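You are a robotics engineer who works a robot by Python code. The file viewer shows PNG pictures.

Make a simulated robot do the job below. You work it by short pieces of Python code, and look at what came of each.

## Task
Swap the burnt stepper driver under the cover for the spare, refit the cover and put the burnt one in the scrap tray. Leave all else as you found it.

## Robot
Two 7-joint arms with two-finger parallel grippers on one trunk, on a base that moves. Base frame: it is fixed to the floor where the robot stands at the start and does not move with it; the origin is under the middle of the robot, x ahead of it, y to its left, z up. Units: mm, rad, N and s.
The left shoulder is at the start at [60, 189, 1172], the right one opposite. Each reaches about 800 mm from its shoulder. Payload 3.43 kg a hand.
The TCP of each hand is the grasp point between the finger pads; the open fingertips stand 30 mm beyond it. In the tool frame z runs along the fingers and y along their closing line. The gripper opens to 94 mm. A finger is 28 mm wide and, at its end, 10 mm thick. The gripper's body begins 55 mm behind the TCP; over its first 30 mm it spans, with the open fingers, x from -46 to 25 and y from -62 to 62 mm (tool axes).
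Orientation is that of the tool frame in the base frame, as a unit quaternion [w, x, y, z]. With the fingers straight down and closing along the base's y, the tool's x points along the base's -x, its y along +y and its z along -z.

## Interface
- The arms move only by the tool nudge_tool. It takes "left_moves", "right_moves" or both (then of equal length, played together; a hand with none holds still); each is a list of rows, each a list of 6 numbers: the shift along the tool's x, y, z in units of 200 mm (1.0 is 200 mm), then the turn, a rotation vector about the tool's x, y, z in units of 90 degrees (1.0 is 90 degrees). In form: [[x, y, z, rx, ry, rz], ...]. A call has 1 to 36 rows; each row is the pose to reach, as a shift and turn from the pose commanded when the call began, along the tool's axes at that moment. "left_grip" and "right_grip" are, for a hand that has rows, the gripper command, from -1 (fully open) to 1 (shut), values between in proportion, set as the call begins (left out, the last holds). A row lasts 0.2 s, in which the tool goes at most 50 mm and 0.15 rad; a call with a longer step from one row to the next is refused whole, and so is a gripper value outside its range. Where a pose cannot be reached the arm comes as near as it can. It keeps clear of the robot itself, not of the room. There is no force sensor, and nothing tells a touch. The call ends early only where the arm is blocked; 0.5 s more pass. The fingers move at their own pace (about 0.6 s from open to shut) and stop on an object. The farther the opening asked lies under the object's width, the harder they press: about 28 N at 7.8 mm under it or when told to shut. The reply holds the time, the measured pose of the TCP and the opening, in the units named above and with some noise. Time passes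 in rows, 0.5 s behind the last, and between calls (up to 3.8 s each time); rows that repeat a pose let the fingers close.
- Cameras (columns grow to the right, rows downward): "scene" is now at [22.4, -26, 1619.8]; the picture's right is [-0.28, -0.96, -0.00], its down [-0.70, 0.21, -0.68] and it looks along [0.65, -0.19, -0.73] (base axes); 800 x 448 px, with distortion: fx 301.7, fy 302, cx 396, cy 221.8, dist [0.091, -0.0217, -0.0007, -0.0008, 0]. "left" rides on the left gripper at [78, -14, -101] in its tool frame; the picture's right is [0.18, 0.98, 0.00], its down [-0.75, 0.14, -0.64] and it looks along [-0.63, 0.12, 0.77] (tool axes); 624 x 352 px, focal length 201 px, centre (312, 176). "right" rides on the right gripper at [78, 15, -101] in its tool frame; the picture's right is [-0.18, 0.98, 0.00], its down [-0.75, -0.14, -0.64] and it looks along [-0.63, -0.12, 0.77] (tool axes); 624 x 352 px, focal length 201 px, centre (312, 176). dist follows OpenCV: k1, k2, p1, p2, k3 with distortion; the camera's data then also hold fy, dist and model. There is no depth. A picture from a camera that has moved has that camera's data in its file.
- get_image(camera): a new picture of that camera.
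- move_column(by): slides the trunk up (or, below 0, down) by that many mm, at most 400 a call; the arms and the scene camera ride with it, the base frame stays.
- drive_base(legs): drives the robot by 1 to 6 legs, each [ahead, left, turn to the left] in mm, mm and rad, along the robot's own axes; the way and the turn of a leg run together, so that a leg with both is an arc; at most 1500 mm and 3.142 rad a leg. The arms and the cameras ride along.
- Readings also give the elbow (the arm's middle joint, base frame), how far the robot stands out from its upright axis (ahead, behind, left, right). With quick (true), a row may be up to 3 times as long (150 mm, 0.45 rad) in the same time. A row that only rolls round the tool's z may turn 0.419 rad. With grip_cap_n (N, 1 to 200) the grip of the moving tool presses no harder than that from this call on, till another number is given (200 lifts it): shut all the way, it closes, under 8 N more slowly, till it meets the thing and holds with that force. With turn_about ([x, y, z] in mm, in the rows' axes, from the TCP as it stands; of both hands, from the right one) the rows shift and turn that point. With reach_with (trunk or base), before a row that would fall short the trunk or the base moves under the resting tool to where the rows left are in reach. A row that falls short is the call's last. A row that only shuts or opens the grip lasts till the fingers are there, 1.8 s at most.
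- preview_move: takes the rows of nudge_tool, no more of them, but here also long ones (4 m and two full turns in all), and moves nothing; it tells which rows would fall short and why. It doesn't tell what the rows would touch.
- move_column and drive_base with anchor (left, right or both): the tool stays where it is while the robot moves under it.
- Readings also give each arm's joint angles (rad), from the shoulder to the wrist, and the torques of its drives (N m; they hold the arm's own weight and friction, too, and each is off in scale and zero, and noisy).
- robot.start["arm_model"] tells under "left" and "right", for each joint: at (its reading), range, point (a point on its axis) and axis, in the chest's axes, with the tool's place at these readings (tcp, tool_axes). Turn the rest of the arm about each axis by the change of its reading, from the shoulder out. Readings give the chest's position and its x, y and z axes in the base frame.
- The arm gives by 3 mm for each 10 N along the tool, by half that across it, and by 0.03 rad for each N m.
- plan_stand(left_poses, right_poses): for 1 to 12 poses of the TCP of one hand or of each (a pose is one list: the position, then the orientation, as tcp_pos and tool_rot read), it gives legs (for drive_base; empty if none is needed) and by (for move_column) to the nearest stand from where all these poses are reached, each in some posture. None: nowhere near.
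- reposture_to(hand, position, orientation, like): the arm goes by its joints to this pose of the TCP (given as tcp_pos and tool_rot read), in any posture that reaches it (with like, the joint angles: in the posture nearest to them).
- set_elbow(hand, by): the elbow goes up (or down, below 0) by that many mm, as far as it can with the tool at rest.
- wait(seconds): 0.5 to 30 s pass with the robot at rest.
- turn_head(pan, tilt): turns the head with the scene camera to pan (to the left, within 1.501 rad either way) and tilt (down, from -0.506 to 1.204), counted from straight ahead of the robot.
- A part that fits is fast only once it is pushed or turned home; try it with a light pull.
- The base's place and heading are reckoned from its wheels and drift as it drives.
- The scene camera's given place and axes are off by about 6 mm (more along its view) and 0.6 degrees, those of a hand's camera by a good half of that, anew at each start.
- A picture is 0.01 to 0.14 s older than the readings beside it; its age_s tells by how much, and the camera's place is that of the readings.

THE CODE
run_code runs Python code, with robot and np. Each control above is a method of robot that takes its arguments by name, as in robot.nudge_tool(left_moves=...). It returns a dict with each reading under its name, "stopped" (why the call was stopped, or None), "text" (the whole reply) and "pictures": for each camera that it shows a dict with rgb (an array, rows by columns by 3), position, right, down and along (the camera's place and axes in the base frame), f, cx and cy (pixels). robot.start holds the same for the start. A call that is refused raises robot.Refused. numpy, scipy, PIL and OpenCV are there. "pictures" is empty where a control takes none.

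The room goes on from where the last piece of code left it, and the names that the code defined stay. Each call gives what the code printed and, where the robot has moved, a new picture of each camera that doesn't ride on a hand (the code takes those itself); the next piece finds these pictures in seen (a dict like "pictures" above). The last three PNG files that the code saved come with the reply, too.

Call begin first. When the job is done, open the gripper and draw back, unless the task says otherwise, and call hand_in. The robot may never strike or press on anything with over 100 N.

Request:
begin()

```text
The code runs in /workdir/runs/start0.
time: 0.0
left_tcp_pos: [464.1, -34.5, 1068.8]
left_tool_rot: [0.0, 0.0, 1.0, 0.001]
left_finger_gap: 94.0
left_joint angles: [-0.504, 0.59, 0.12, 1.471, 0.0, 0.958, 0.504]
left_joint torques: [0.1, -13.78, -10.04, -5.04, 0.08, -0.01, 0.1]
left_elbow: [249.9, 84.8, 1402.2]
right_tcp_pos: [341.8, -455.3, 1123.4]
right_tool_rot: [-0.001, 0.0, 1.0, 0.001]
right_finger_gap: 93.8
right_joint angles: [0.757, 0.34, 0.037, 1.805, 0.0, 0.96, -0.757]
right_joint torques: [-0.22, -9.53, -7.31, -4.6, -0.02, 0.01, -0.02]
right_elbow: [164.2, -289.1, 1456.0]
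trunk travel left (down, up): [-744.0, 246.0]
robot x, y, heading: [2.5, 4.9, 0.001]
stands out: [516.0, 230.0, 276.0, 517.0]
chest position: [1.4, -2.2, 1171.9]
chest axes: [[1.0, 0.0, -0.0014], [0.0, 1.0, 0.0013], [0.0014, -0.0013, 1.0]]
head pan, tilt: [-0.288, 0.824]
at 0 s; pictures: scene
```

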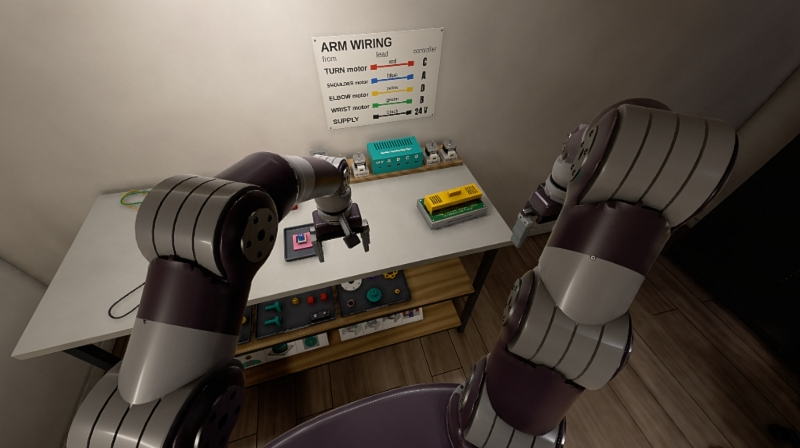

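```python
from PIL import Image
import cv2, json
print(robot.start.keys())
print(robot.start['arm_model'])
def save(p,name,s=2,crop=None):
    im=Image.fromarray(np.asarray(p['rgb']).astype(np.uint8))
    if crop: im=im.crop(crop)
    im=im.resize((int(im.width*s),int(im.height*s)),Image.LANCZOS)
    im.save(name)
P={}
for c in ['scene','left','right']:
    r=robot.get_image(camera=c)
    P[c]=r['pictures'][c]
    print(c,{k:v for k,v in P[c].items() if k!='rgb'})
    save(P[c],c+'.png',2)
print(r.keys())
```

```text
dict_keys(['stopped', 'text', 'time', 'left_tcp_pos', 'left_tool_rot', 'left_finger_gap', 'left_joint angles', 'left_joint torques', 'left_elbow', 'right_tcp_pos', 'right_tool_rot', 'right_finger_gap', 'right_joint angles', 'right_joint torques', 'right_elbow', 'trunk travel left (down, up)', 'robot x, y, heading', 'stands out', 'chest position', 'chest axes', 'head pan, tilt', 'pictures', 'arm_model'])
{'left': {'at': [-0.50388, 0.58957, 0.12113, 1.47201, 0.0, 0.95853, 0.5037], 'range': [[-2.25147, 2.25147], [-0.31416, 2.70526], [-0.45379, 1.65806], [0.03491, 2.56563], [-2.86234, 2.86234], [-2.00713, 0.95993], [-3.00197, 3.00197]], 'point': [[58.5, 190.3, -99.8], [58.3, 190.4, 0.2], [135.4, 148.0, 132.4], [249.0, 85.4, 230.3], [328.5, 41.6, 209.2], [460.5, -31.3, 103.8], [460.7, -31.4, 33.8]], 'axis': [[-0.0014, 0.0013, 1.0], [0.4828, 0.8758, -0.0005], [0.4828, 0.8758, -0.0005], [0.4828, 0.8758, -0.0005], [-0.7177, 0.396, 0.5728], [0.4827, 0.8758, -0.0005], [-0.0018, 0.0016, 1.0]], 'slides': [False, False, False, False, False, False, False], 'tcp': [460.9, -31.6, -101.2], 'tool_axes': [[-1.0, 0.0001, -0.0018], [0.0001, 1.0, -0.0016], [0.0018, -0.0016, -1.0]]}, 'right': {'at': [0.75712, 0.34016, 0.03683, 1.80467, 0.0, 0.95941, -0.75712], 'range': [[-2.25147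, 2.25147], [-0.31416, 2.70526], [-0.45379, 1.65806], [0.03491, 2.56563], [-2.86234, 2.86234], [-2.00713, 0.95993], [-3.00197, 3.00197]], 'point': [[58.5, -187.4, -99.3], [58.3, -187.2, 0.7], [96.6, -223.4, 150.5], [162.3, -285.5, 285.5], [228.3, -347.9, 264.5], [338.0, -451.5, 159.3], [338.1, -451.7, 89.3]], 'axis': [[0.0014, -0.0013, -1.0], [0.6868, 0.7268, 0.0], [0.6868, 0.7268, 0.0], [0.6868, 0.7268, 0.0], [0.5962, -0.5634, -0.5719], [0.6868, 0.7268, 0.0], [0.0019, -0.0018, -1.0]], 'slides': [False, False, False, False, False, False, False], 'tcp': [338.4, -451.9, -45.7], 'tool_axes': [[-1.0, 0.0, -0.0019], [0.0, 1.0, -0.0018], [0.0019, -0.0018, -1.0]]}}
scene {'position': array([  22.4,  -26. , 1619.8]), 'right': array([-2.848e-01, -9.586e-01, -9.000e-04]), 'down': array([-0.7039,  0.2097, -0.6787]), 'along': array([ 0.6508, -0.1926, -0.7344]), 'f': 301.7, 'cx': 396.0, 'cy': 221.8, 'fy': 302.0, 'dist': array([ 0.091 , -0.0217, -0.0007, -0.0008,  0.    ]), 'model': 'radial', 'age_s': 0.037}
left {'position': array([ 386.3,  -50.3, 1168.7]), 'right': array([-0.1842,  0.9829,  0.0026]), 'down': array([0.755 , 0.1399, 0.6407]), 'along': array([ 0.6293,  0.12  , -0.7678]), 'f': 201.3, 'cx': 312.0, 'cy': 176.0, 'age_s': 0.026}
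right {'position': array([ 264.2, -441.8, 1224. ]), 'right': array([ 1.842e-01,  9.829e-01, -2.000e-04]), 'down': array([ 0.7547, -0.1413,  0.6406]), 'along': array([ 0.6297, -0.1182, -0.7678]), 'f': 201.3, 'cx': 312.0, 'cy': 176.0, 'age_s': 0.025}
dict_keys(['stopped', 'text', 'taken', 'pictures'])
at 0 s; pictures: scene.png, left.png, right.png
```

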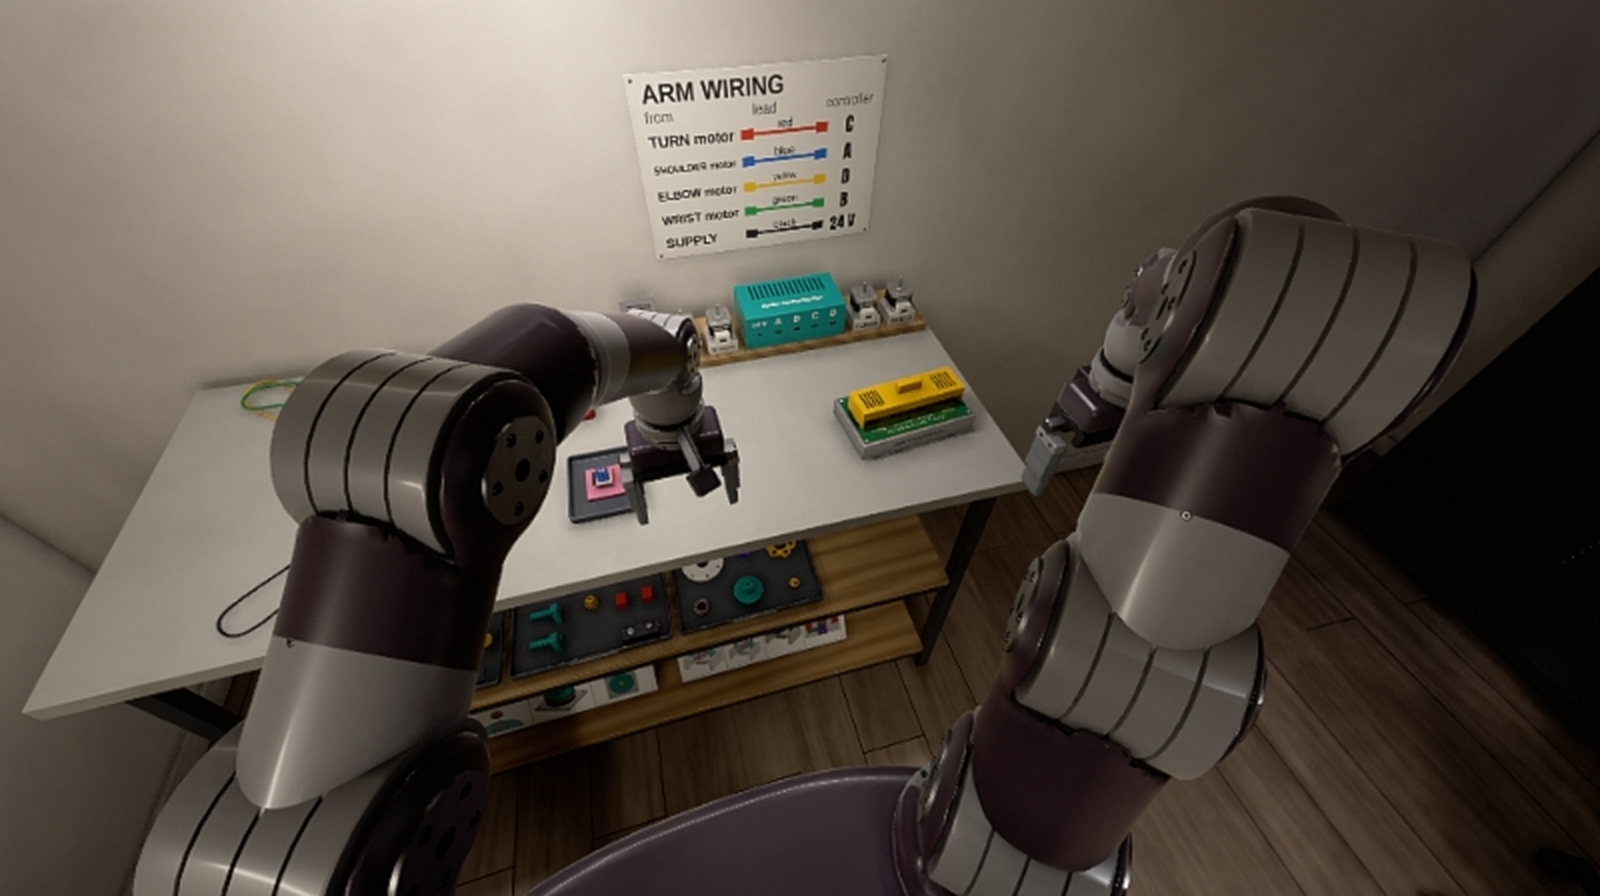

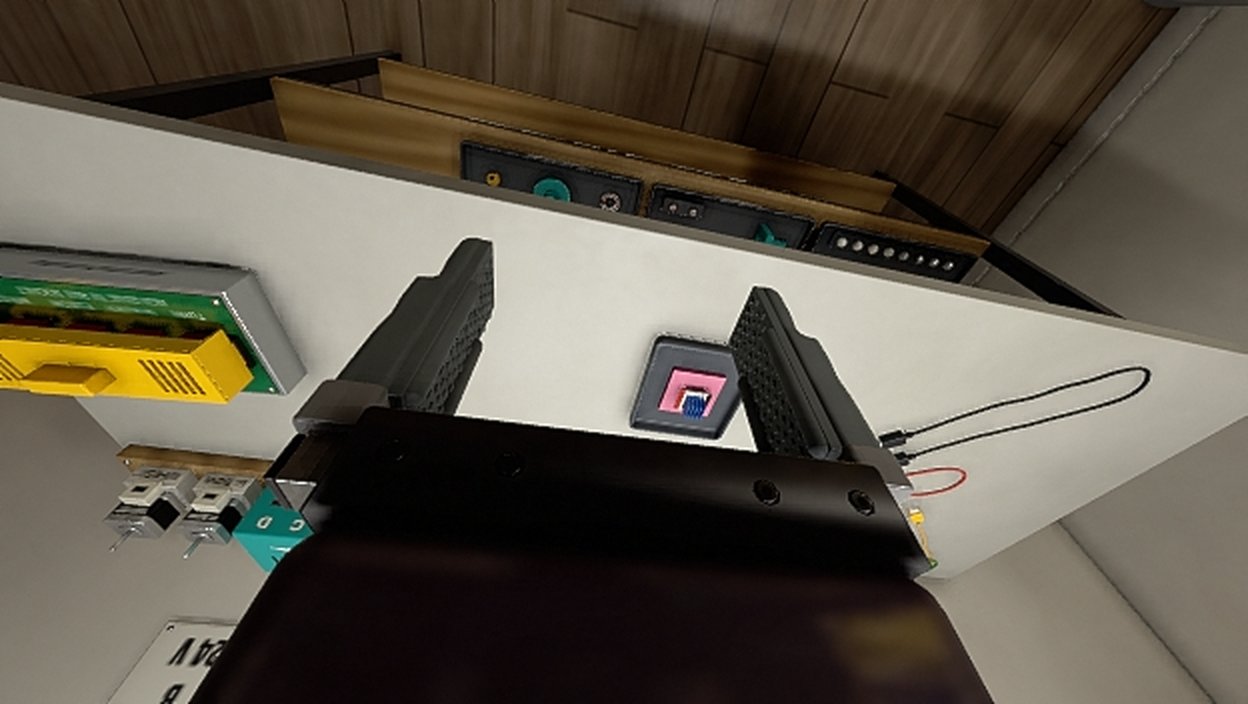

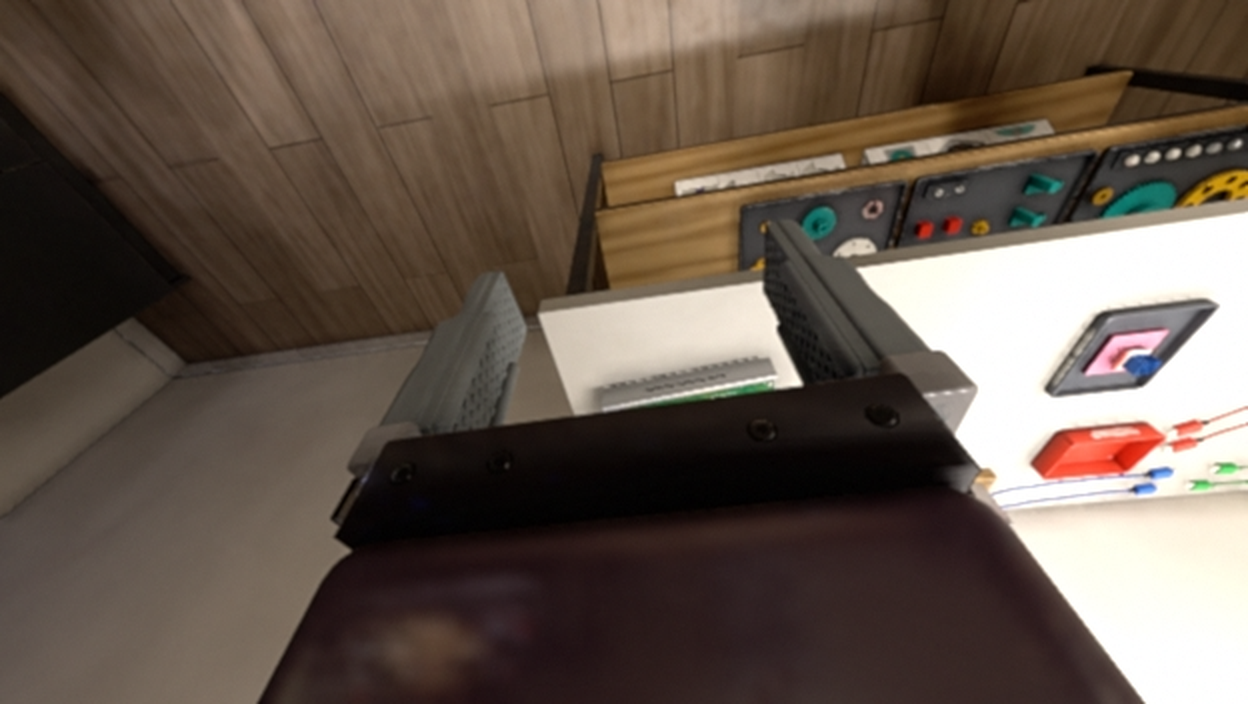

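```python
from scipy.spatial.transform import Rotation as Rot, Slerp
np.set_printoptions(precision=2,suppress=True,linewidth=160)
def ray(p,u,v):
    if 'dist' in p and p['dist'] is not None:
        K=np.array([[p['f'],0,p['cx']],[0,p.get('fy',p['f']),p['cy']],[0,0,1.]])
        x,y=cv2.undistortPoints(np.array([[[u,v]]],float),K,np.array(p['dist'],float))[0,0]
    else:
        x=(u-p['cx'])/p['f'];y=(v-p['cy'])/p['f']
    d=np.array(p['along'])+x*np.array(p['right'])+y*np.array(p['down'])
    return np.array(p['position'],float),d/np.linalg.norm(d)
def onz(p,u,v,z):
    o,d=ray(p,u,v);return o+d*(z-o[2])/d[2]
def tri(obs):
    A=np.zeros((3,3));b=np.zeros(3);rs=[]
    for p,u,v in obs:
        o,d=ray(p,u,v);M=np.eye(3)-np.outer(d,d);A+=M;b+=M@o;rs.append((o,M))
    X=np.linalg.solve(A,b)
    return X,[round(float(np.linalg.norm(M@(X-o))),2) for o,M in rs]
def proj(p,X):
    X=np.atleast_2d(X)-np.array(p['position'])
    c=np.stack([X@np.array(p['right']),X@np.array(p['down']),X@np.array(p['along'])],1)
    if 'dist' in p and p['dist'] is not None:
        K=np.array([[p['f'],0,p['cx']],[0,p.get('fy',p['f']),p['cy']],[0,0,1.]])
        return cv2.projectPoints(c,np.zeros(3),np.zeros(3),K,np.array(p['dist'],float))[0][:,0]
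    return np.stack([p['cx']+p['f']*c[:,0]/c[:,2],p['cy']+p['f']*c[:,1]/c[:,2]],1)
print(tri([(P['scene'],301,238),(P['left'],347,201),(P['right'],571,181)]))
# table corner front right
print(tri([(P['scene'],513,241),(P['right'],269,157)]))
print(tri([(P['scene'],455,192),(P['left'],35,188)]))
print(tri([(P['scene'],285,260),(P['left'],329,168),(P['right'],549,155)]))
save(P['scene'],'a.png',6,(380,120,540,260))
save(P['left'],'b.png',8,(300,150,400,240))
```

```text
(array([680.11,  83.93, 881.15]), [11.68, 5.32, 8.58])
(array([ 546.44, -608.97,  787.33]), [7.24, 7.24])
(array([ 679.35, -426.89,  947.6 ]), [8.55, 8.55])
(array([668.89, 100.  , 797.59]), [55.84, 56.19, 9.73])
at 0 s; pictures: a.png, b.png
```

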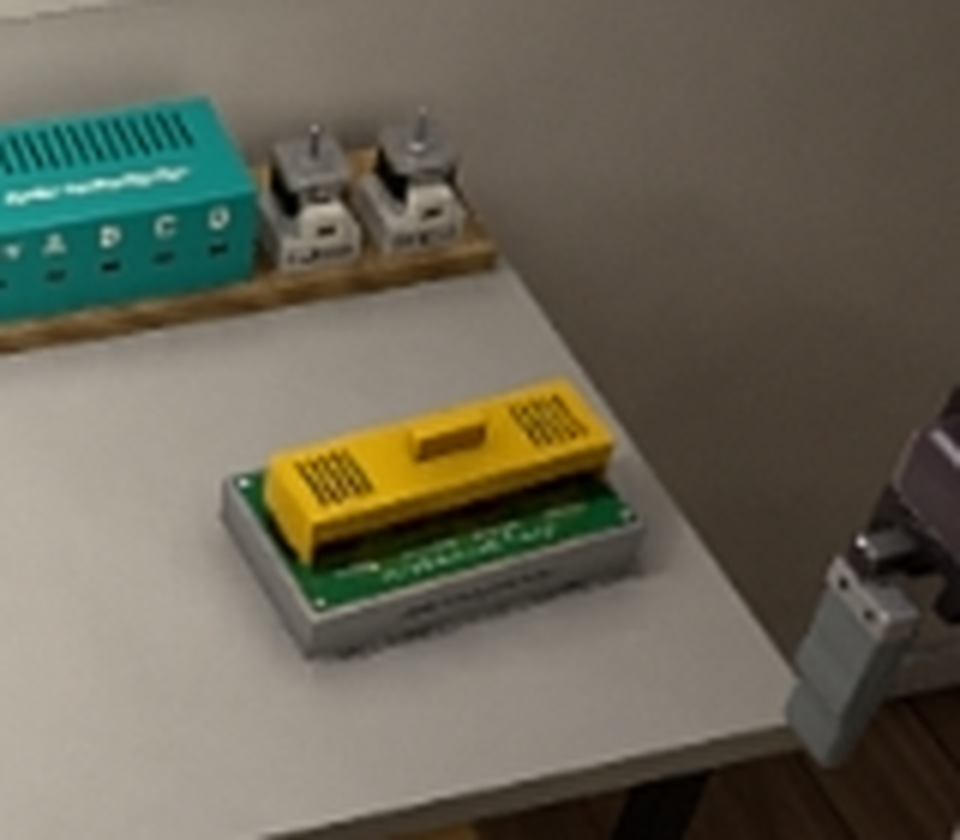

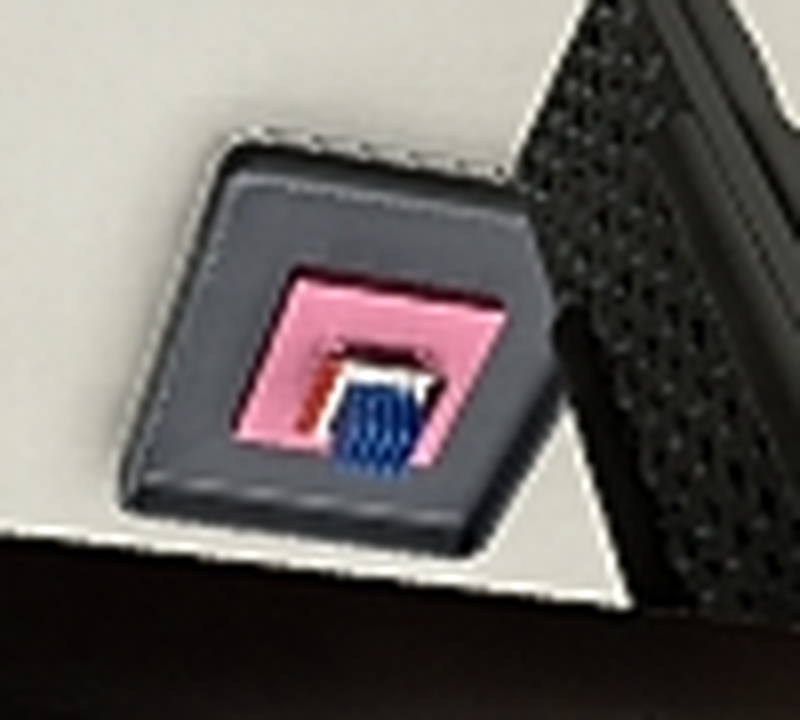

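```python
for z in (800,850,880):
    print(z,[onz(P['scene'],u,v,z) for u,v in [(13,357),(513,241),(464,164),(103,193)]])
    print('  L',[onz(P['left'],u,v,z) for u,v in [(0,48),(560,163)]],' R',[onz(P['right'],u,v,z) for u,v in [(269,157),(623,106)]])
S=robot.start
def q2R(q): return Rot.from_quat([q[1],q[2],q[3],q[0]])
def R2q(R):
    q=R.as_quat();return [float(q[3]),float(q[0]),float(q[1]),float(q[2])]
def upd(r):
    global S
    if 'left_tcp_pos' in r: S=r
    if r.get('stopped'): print('STOPPED:',r['stopped'])
    return r
def pose(h): return np.array(S[h+'_tcp_pos'],float),q2R(S[h+'_tool_rot'])
DOWN=q2R([0,0,1,0])
def ori(yaw=0,pitch=0,roll=0):
    # yaw about base z; pitch>0 tilts fingers forward (toward +x); degrees
    return Rot.from_euler('z',yaw,degrees=True)*Rot.from_euler('y',-pitch,degrees=True)*Rot.from_euler('x',roll,degrees=True)*DOWN
def rows_to(h,pos,R=None,step=30,astep=0.12,hold=0):
    p0,R0=pose(h)
    if R is None: R=R0
    d=R0.inv().apply(np.array(pos,float)-p0); rv=(R0.inv()*R).as_rotvec()
    n=int(max(1,np.ceil(np.linalg.norm(d)/step),np.ceil(np.linalg.norm(rv)/astep)))
    rows=[list(map(float,np.r_[d*k/n/200,rv*k/n/(np.pi/2)])) for k in range(1,n+1)]
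    return rows+[rows[-1]]*hold
def show(h):
    p,R=pose(h)
    E=(R*DOWN.inv()).as_euler('ZYX',degrees=True)
    print(h,'t',S['time'],'pos',p,'yaw,pitch,roll',np.array([E[0],-E[1],E[2]]),'gap',S[h+'_finger_gap'])
def goto(h,pos,R=None,step=30,astep=0.12,grip=None,hold=0,quiet=False,**kw):
    rows=rows_to(h,pos,R,step,astep,hold)
    a={h+'_moves':rows}
    if grip is not None: a[h+'_grip']=grip
    r=upd(robot.nudge_tool(**a,**kw))
    if not quiet: show(h)
    return r
def prev(h,pos,R=None):
    r=robot.preview_move(**{h+'_moves':rows_to(h,pos,R,45,0.14)})
    print(r['text'])
def pic(c):
    return robot.get_image(camera=c)['pictures'][c]
prev('left',[600,90,1020],ori())
```

```text
800 [array([582.81, 791.11, 800.  ]), array([ 546.92, -602.47,  800.  ]), array([ 997.86, -630.87,  800.  ]), array([1208.31,  782.81,  800.  ])]
  L [array([ 522.22, -516.91,  800.  ]), array([548.06, 554.41, 800.  ])]  R [array([ 529.96, -602.97,  800.  ]), array([543.13, 178.44, 800.  ])]
850 [array([548.63, 741.28, 850.  ]), array([ 514.93, -567.31,  850.  ]), array([ 938.37, -593.98,  850.  ]), array([1135.98,  733.48,  850.  ])]
  L [array([ 503.79, -453.63,  850.  ]), array([526.12, 472.41, 850.  ])]  R [array([ 498.62, -583.96,  850.  ]), array([510.23, 105.3 , 850.  ])]
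880 [array([528.12, 711.38, 880.  ]), array([ 495.74, -546.21,  880.  ]), array([ 902.67, -571.84,  880.  ]), array([1092.58,  703.88,  880.  ])]
  L [array([ 492.73, -415.67,  880.  ]), array([512.96, 423.2 , 880.  ])]  R [array([ 479.82, -572.56,  880.  ]), array([490.5 ,  61.41, 880.  ])]
left hand would fall short: row 2, 3, 4, 5 (row 2: joint 6 at its end (1 is at the shoulder); short by 8.0 mm and 0.0 rad; the last pose is in reach with the trunk moved by 100.0 mm; with reach_with the robot looks for a place from which the rows are in reach)
at 0 s; pictures: scene
```

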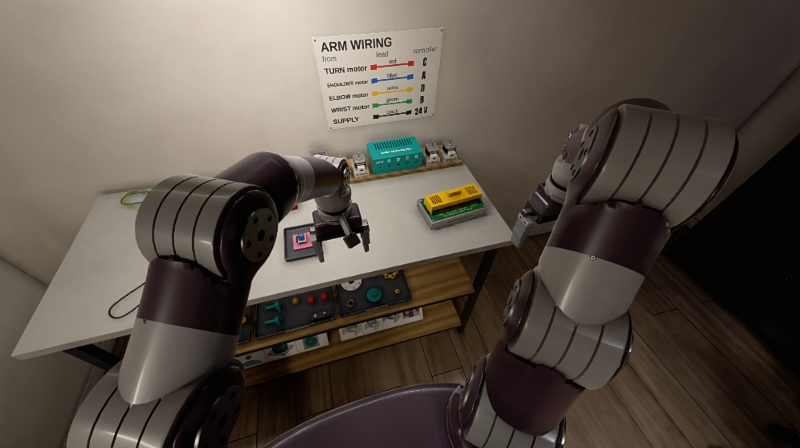

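```python
from scipy.optimize import least_squares
AM=robot.start['arm_model']
def fk(h,q):
    m=AM[h];T=np.eye(4)
    for i in range(7):
        R=Rot.from_rotvec(np.array(m['axis'][i])/np.linalg.norm(m['axis'][i])*(q[i]-m['at'][i])).as_matrix()
        p=np.array(m['point'][i]);A=np.eye(4);A[:3,:3]=R;A[:3,3]=p-R@p;T=T@A
    return T[:3,:3]@np.array(m['tcp'])+T[:3,3],T[:3,:3]@np.array(m['tool_axes']).T
def ik(h,p,R,q0=None):
    m=AM[h];rg=np.array(m['range']);q0=np.clip(np.array(m['at'] if q0 is None else q0),rg[:,0]+1e-3,rg[:,1]-1e-3)
    def f(q):
        a,B=fk(h,q);return np.r_[a-p,200*Rot.from_matrix(B.T@R.as_matrix()).as_rotvec(),0.05*(q-q0)]
    s=least_squares(f,q0,bounds=(rg[:,0],rg[:,1]),max_nfev=60)
    return s.x,np.linalg.norm(s.fun[:6])
for dz in (-150,-250,-350,-450):
    print(dz,[ (r,round(ik('left',np.array([60+r,189,dz]),ori())[1],1)) for r in (300,400,450,500,550,600,650,700)])
print([onz(P['scene'],u,v,0) for u,v in [(655,235),(799,350),(462,332)]])
```

```text
-150 [(300, np.float64(0.0)), (400, np.float64(0.0)), (450, np.float64(0.0)), (500, np.float64(0.0)), (550, np.float64(16.8)), (600, np.float64(37.1)), (650, np.float64(59.5)), (700, np.float64(85.0))]
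-250 [(300, np.float64(0.0)), (400, np.float64(0.0)), (450, np.float64(0.0)), (500, np.float64(0.0)), (550, np.float64(0.0)), (600, np.float64(23.2)), (650, np.float64(49.3)), (700, np.float64(79.2))]
-350 [(300, np.float64(0.0)), (400, np.float64(0.0)), (450, np.float64(0.0)), (500, np.float64(0.0)), (550, np.float64(0.0)), (600, np.float64(22.0)), (650, np.float64(53.4)), (700, np.float64(88.7))]
-450 [(300, np.float64(0.0)), (400, np.float64(0.0)), (450, np.float64(0.0)), (500, np.float64(0.0)), (550, np.float64(7.3)), (600, np.float64(41.1)), (650, np.float64(76.2)), (700, np.float64(112.4))]
[array([  845.71, -2079.26,     0.  ]), array([   64.23, -2110.29,     0.  ]), array([ 578.57, -562.17,    0.  ])]
at 0 s; pictures: none, as the robot has not moved
```

```python
r=upd(robot.turn_head(pan=0,tilt=1.2))
p=pic('scene');save(p,'a.png',2);print(p['position'],p['along'])
```

```text
[   0.3   -2.2 1592.8] [ 0.36  0.   -0.93]
at 1 s; pictures: scene, a.png
```

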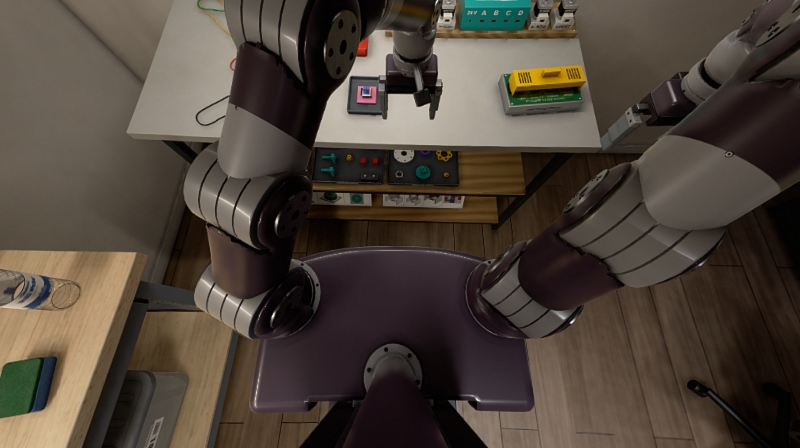

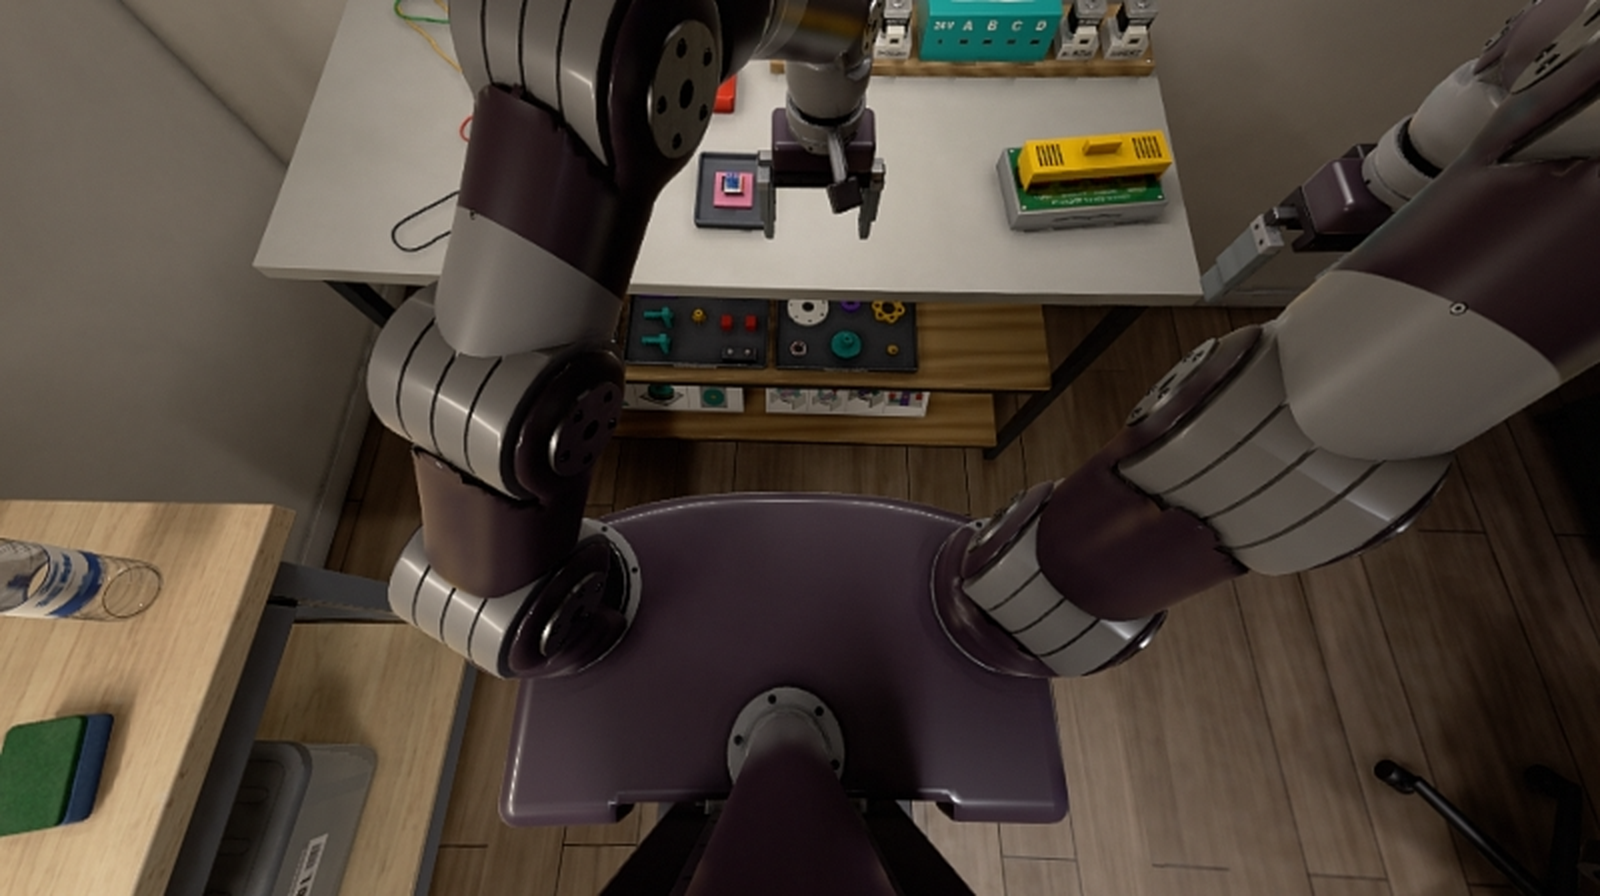

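```python
r=upd(robot.drive_base(legs=[[0,-330,0],[180,0,0]]))
print(r['text'])
r=upd(robot.turn_head(pan=0,tilt=0.95))
P={c:pic(c) for c in ['scene','left','right']}
for c in P: save(P[c],c+'.png',2)
```

```text
time: 5.3
left_tcp_pos: [644.7, -359.0, 1069.4]
left_tool_rot: [-0.001, -0.006, 1.0, 0.0]
left_finger_gap: 94.0
left_joint angles: [-0.504, 0.588, 0.12, 1.473, 0.0, 0.96, 0.504]
left_joint torques: [-0.23, -13.67, -9.96, -4.96, 0.03, -0.09, 0.18]
left_elbow: [429.1, -242.5, 1402.6]
right_tcp_pos: [527.6, -780.4, 1123.2]
right_tool_rot: [-0.001, -0.005, 1.0, 0.0]
right_finger_gap: 93.8
right_joint angles: [0.759, 0.34, 0.037, 1.805, 0.0, 0.96, -0.759]
right_joint torques: [-0.11, -9.62, -7.31, -4.58, 0.03, -0.06, -0.06]
right_elbow: [349.8, -612.7, 1458.2]
trunk travel left (down, up): [-744.0, 246.0]
robot x, y, heading: [182.7, -328.2, 0.007]
stands out: [516.0, 238.0, 276.0, 517.0]
chest position: [183.4, -331.1, 1171.2]
chest axes: [[0.9999, 0.0103, -0.0012], [-0.0103, 0.9999, 0.0013], [0.0012, -0.0013, 1.0]]
head pan, tilt: [0.0, 1.201]
at 6 s; pictures: scene, scene.png, left.png, right.png
```

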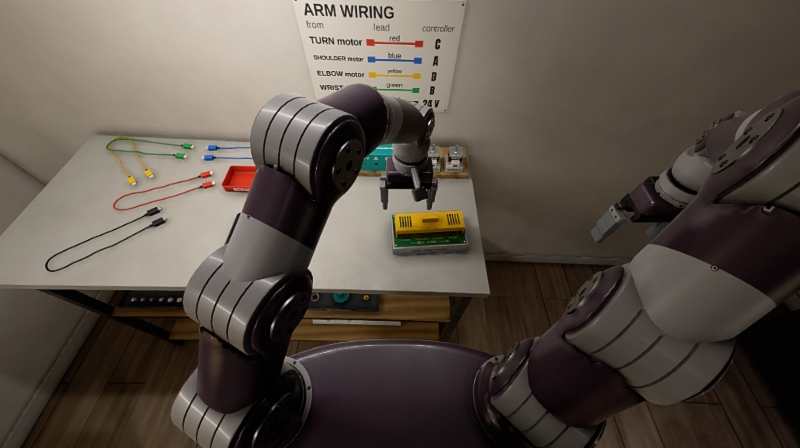

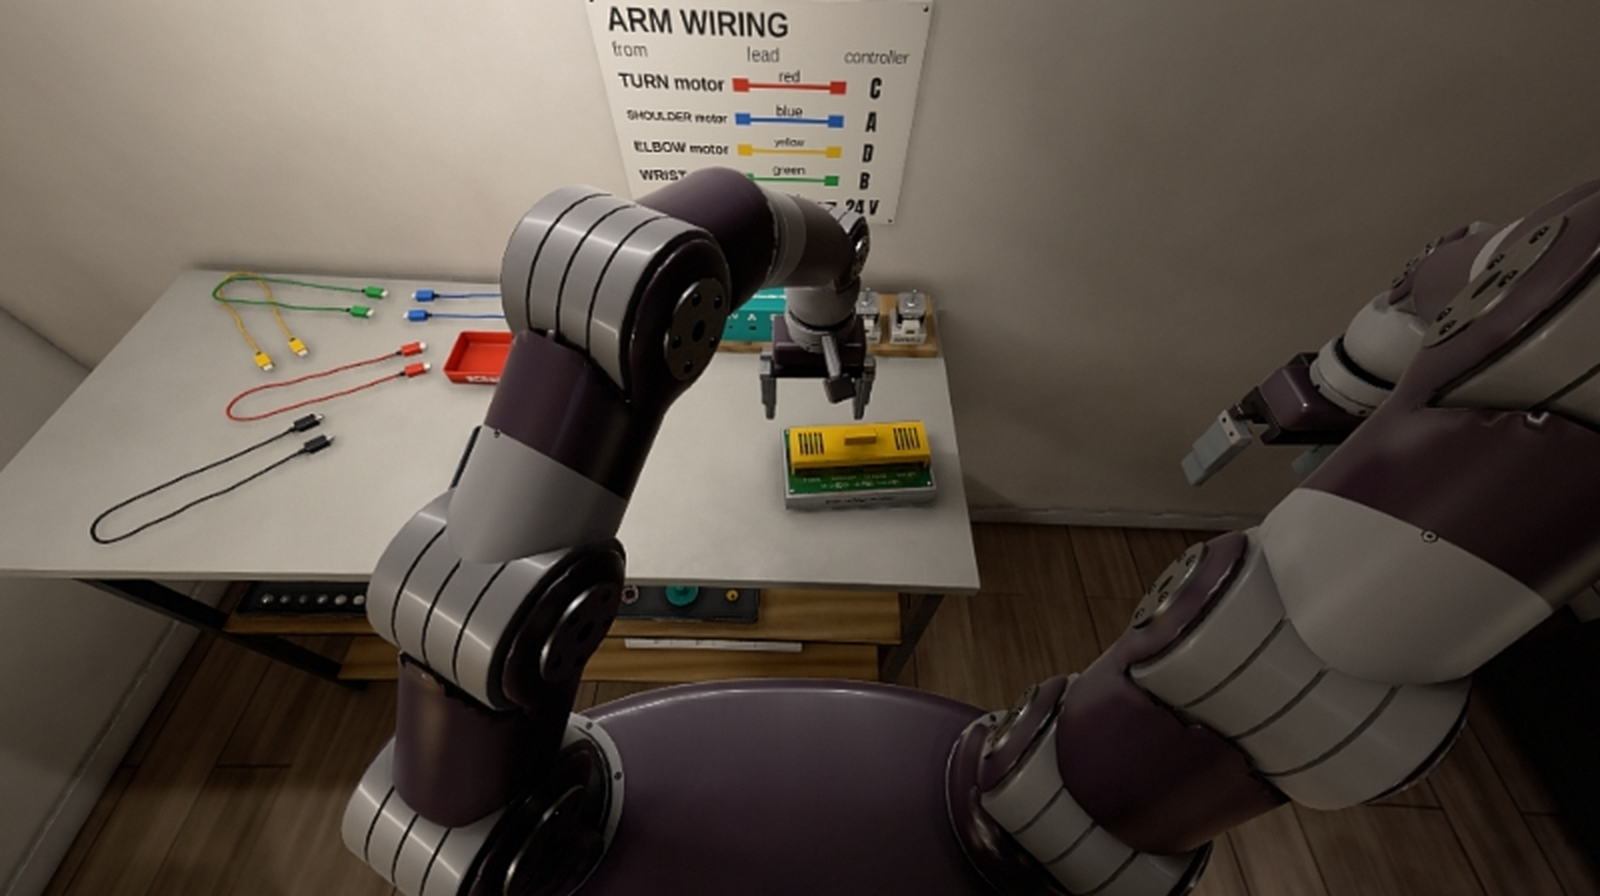

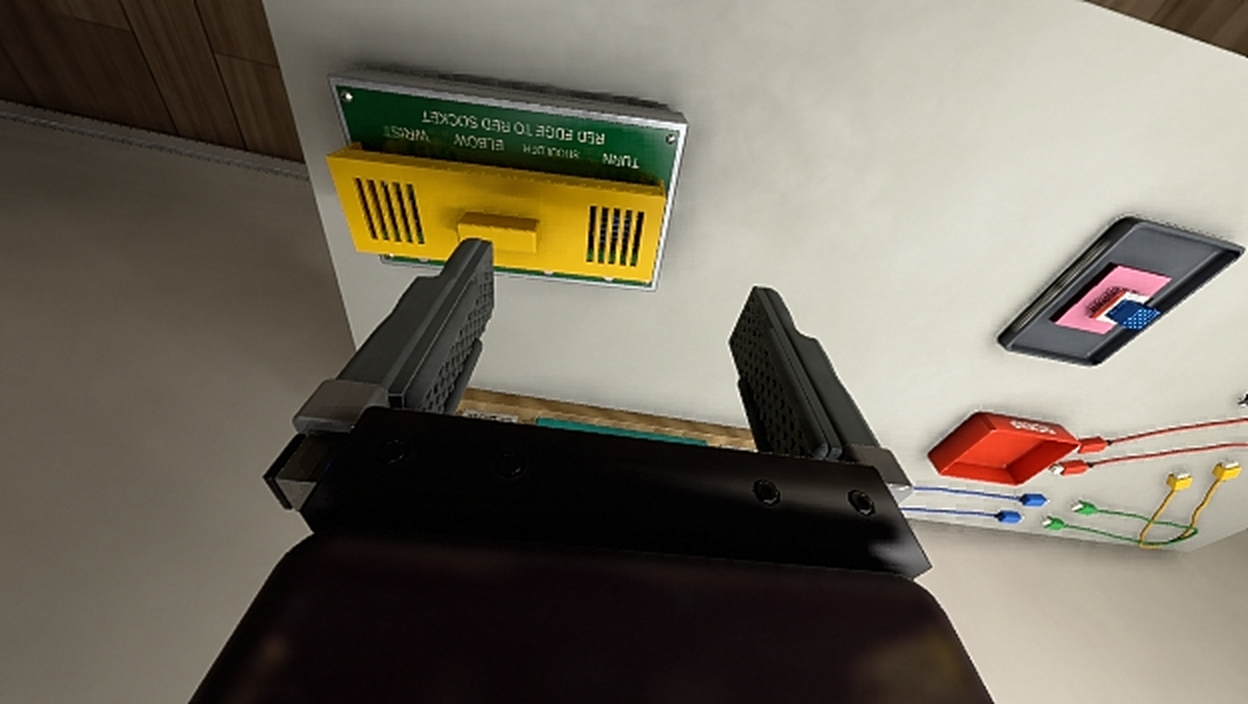

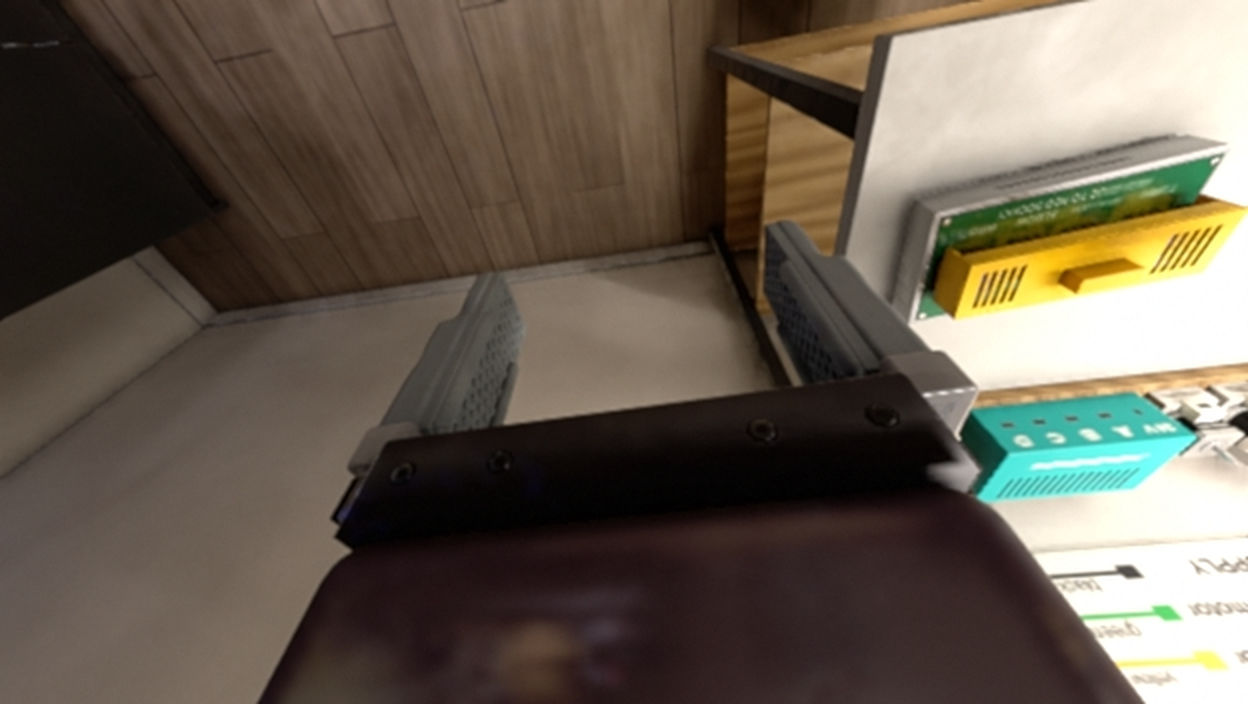

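```python
for i in range(4):
    upd(robot.wait(seconds=0.5));p=pic('left');print(S['left_tcp_pos'],S['left_tool_rot'],S['left_finger_gap'],p['position'],np.round(p['along']*1000,1))
V={}
def snap(name,c='left',n=1):
    ps=[pic(c) for i in range(n)]
    p=dict(ps[0])
    if n>1:
        p['rgb']=np.mean([q['rgb'].astype(float) for q in ps],0)
        for k in ['position','right','down','along']: p[k]=np.mean([q[k] for q in ps],0)
    p['tcp']=pose(c) if c!='scene' else None
    V[name]=p;return p
snap('c0')
goto('left',[610,-430,1030],ori());snap('c1')
goto('left',[600,-360,1030],ori(-30));snap('c2')
save(V['c1'],'a.png',2);save(V['c2'],'b.png',2)
```

```text
[645.2, -359.1, 1069.0] [-0.001, -0.006, 1.0, 0.0] 94.0 [ 569.2 -373.7 1170.2] [ 628.3  125.2 -767.9]
[645.2, -359.1, 1069.1] [-0.001, -0.006, 1.0, 0.0] 94.0 [ 569.2 -373.7 1170.2] [ 628.3  125.2 -767.9]
[645.2, -359.1, 1069.0] [-0.001, -0.006, 1.0, 0.0] 94.0 [ 569.2 -373.7 1170.2] [ 628.3  125.2 -767.9]
[645.2, -359.1, 1069.1] [-0.001, -0.006, 1.0, 0.0] 94.0 [ 569.2 -373.7 1170.2] [ 628.3  125.2 -767.9]
left t 9.5 pos [ 610.5 -430.6 1029.3] yaw,pitch,roll [ 0.12 -0.23  0.23] gap 94.0
left t 11.8 pos [ 600.  -357.8 1029.9] yaw,pitch,roll [-30.13   0.39  -0.13] gap 94.0
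at 12 s; pictures: scene, a.png, b.png
```

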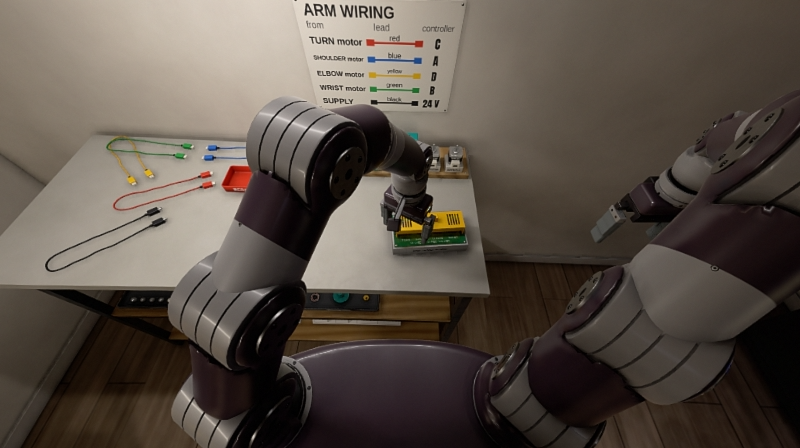

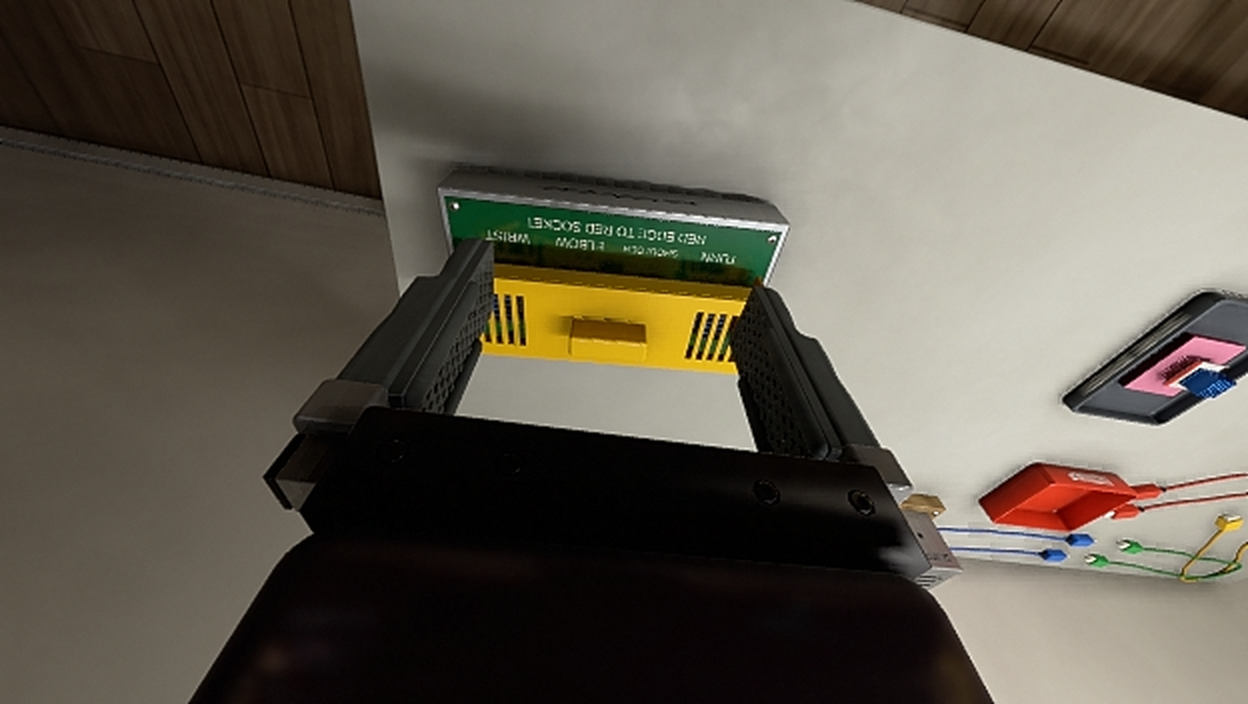

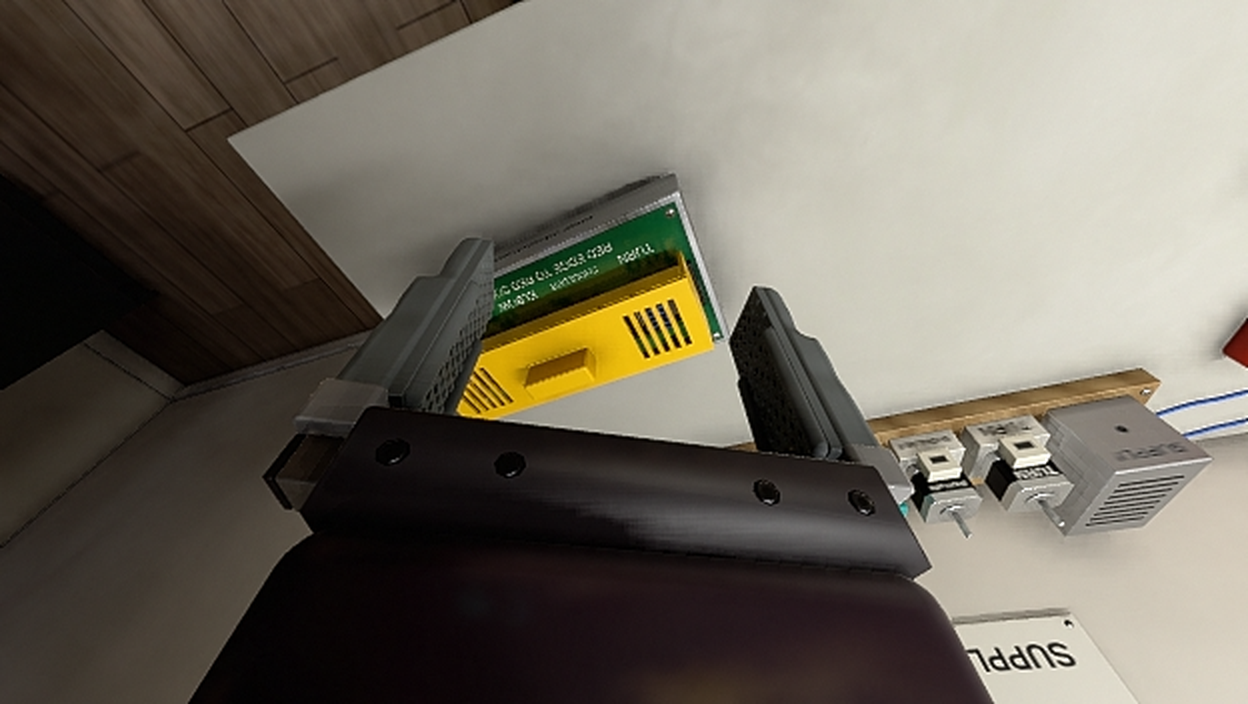

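```python
def T2(*obs,s=2):
    return tri([(V[n],(u+0.5)/s-0.5,(v+0.5)/s-0.5) for n,u,v in obs])
print('screw FL',T2(('c0',671,137),('c1',772,239),('c2',671,212)))
print('screw FR',T2(('c0',347,96),('c1',454,206)))
print('handle BL',T2(('c0',535,252),('c1',646,361),('c2',594,383)))
print('handle FL',T2(('c0',536,230),('c1',646,343),('c2',594,366)))
print('cover BL',T2(('c0',651,281),('c2',713,346)))
print('table FR',tri([(V['c2'],114,69),(P['scene'],490,294),(P['right'],444,19)]))
goto('left',[520,-430,1000],ori(0,20));
goto('left',[530,-430,950],ori(0,25));snap('c3',n=3)
save(V['c3'],'a.png',2);save(V['c3'],'b.png',5,(190,60,430,220))
```

```text
screw FL (array([ 619.26, -334.92,  897.57]), [0.55, 0.32, 0.37])
screw FR (array([ 634.83, -524.  ,  895.99]), [0.12, 0.12])
handle BL (array([ 678.44, -403.57,  959.41]), [0.62, 0.86, 0.65])
handle FL (array([ 672.02, -403.88,  949.98]), [1.9, 0.59, 2.23])
cover BL (array([ 697.25, -330.98,  934.32]), [1.24, 1.24])
table FR (array([ 502.02, -576.55,  856.59]), [2.86, 9.33, 7.98])
left t 13.6 pos [ 519.  -429.2 1002. ] yaw,pitch,roll [-0.12 20.28  0.02] gap 94.0
left t 14.4 pos [ 531.3 -431.7  948. ] yaw,pitch,roll [-0.18 24.71  0.27] gap 94.0
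at 14 s; pictures: scene, a.png, b.png
```

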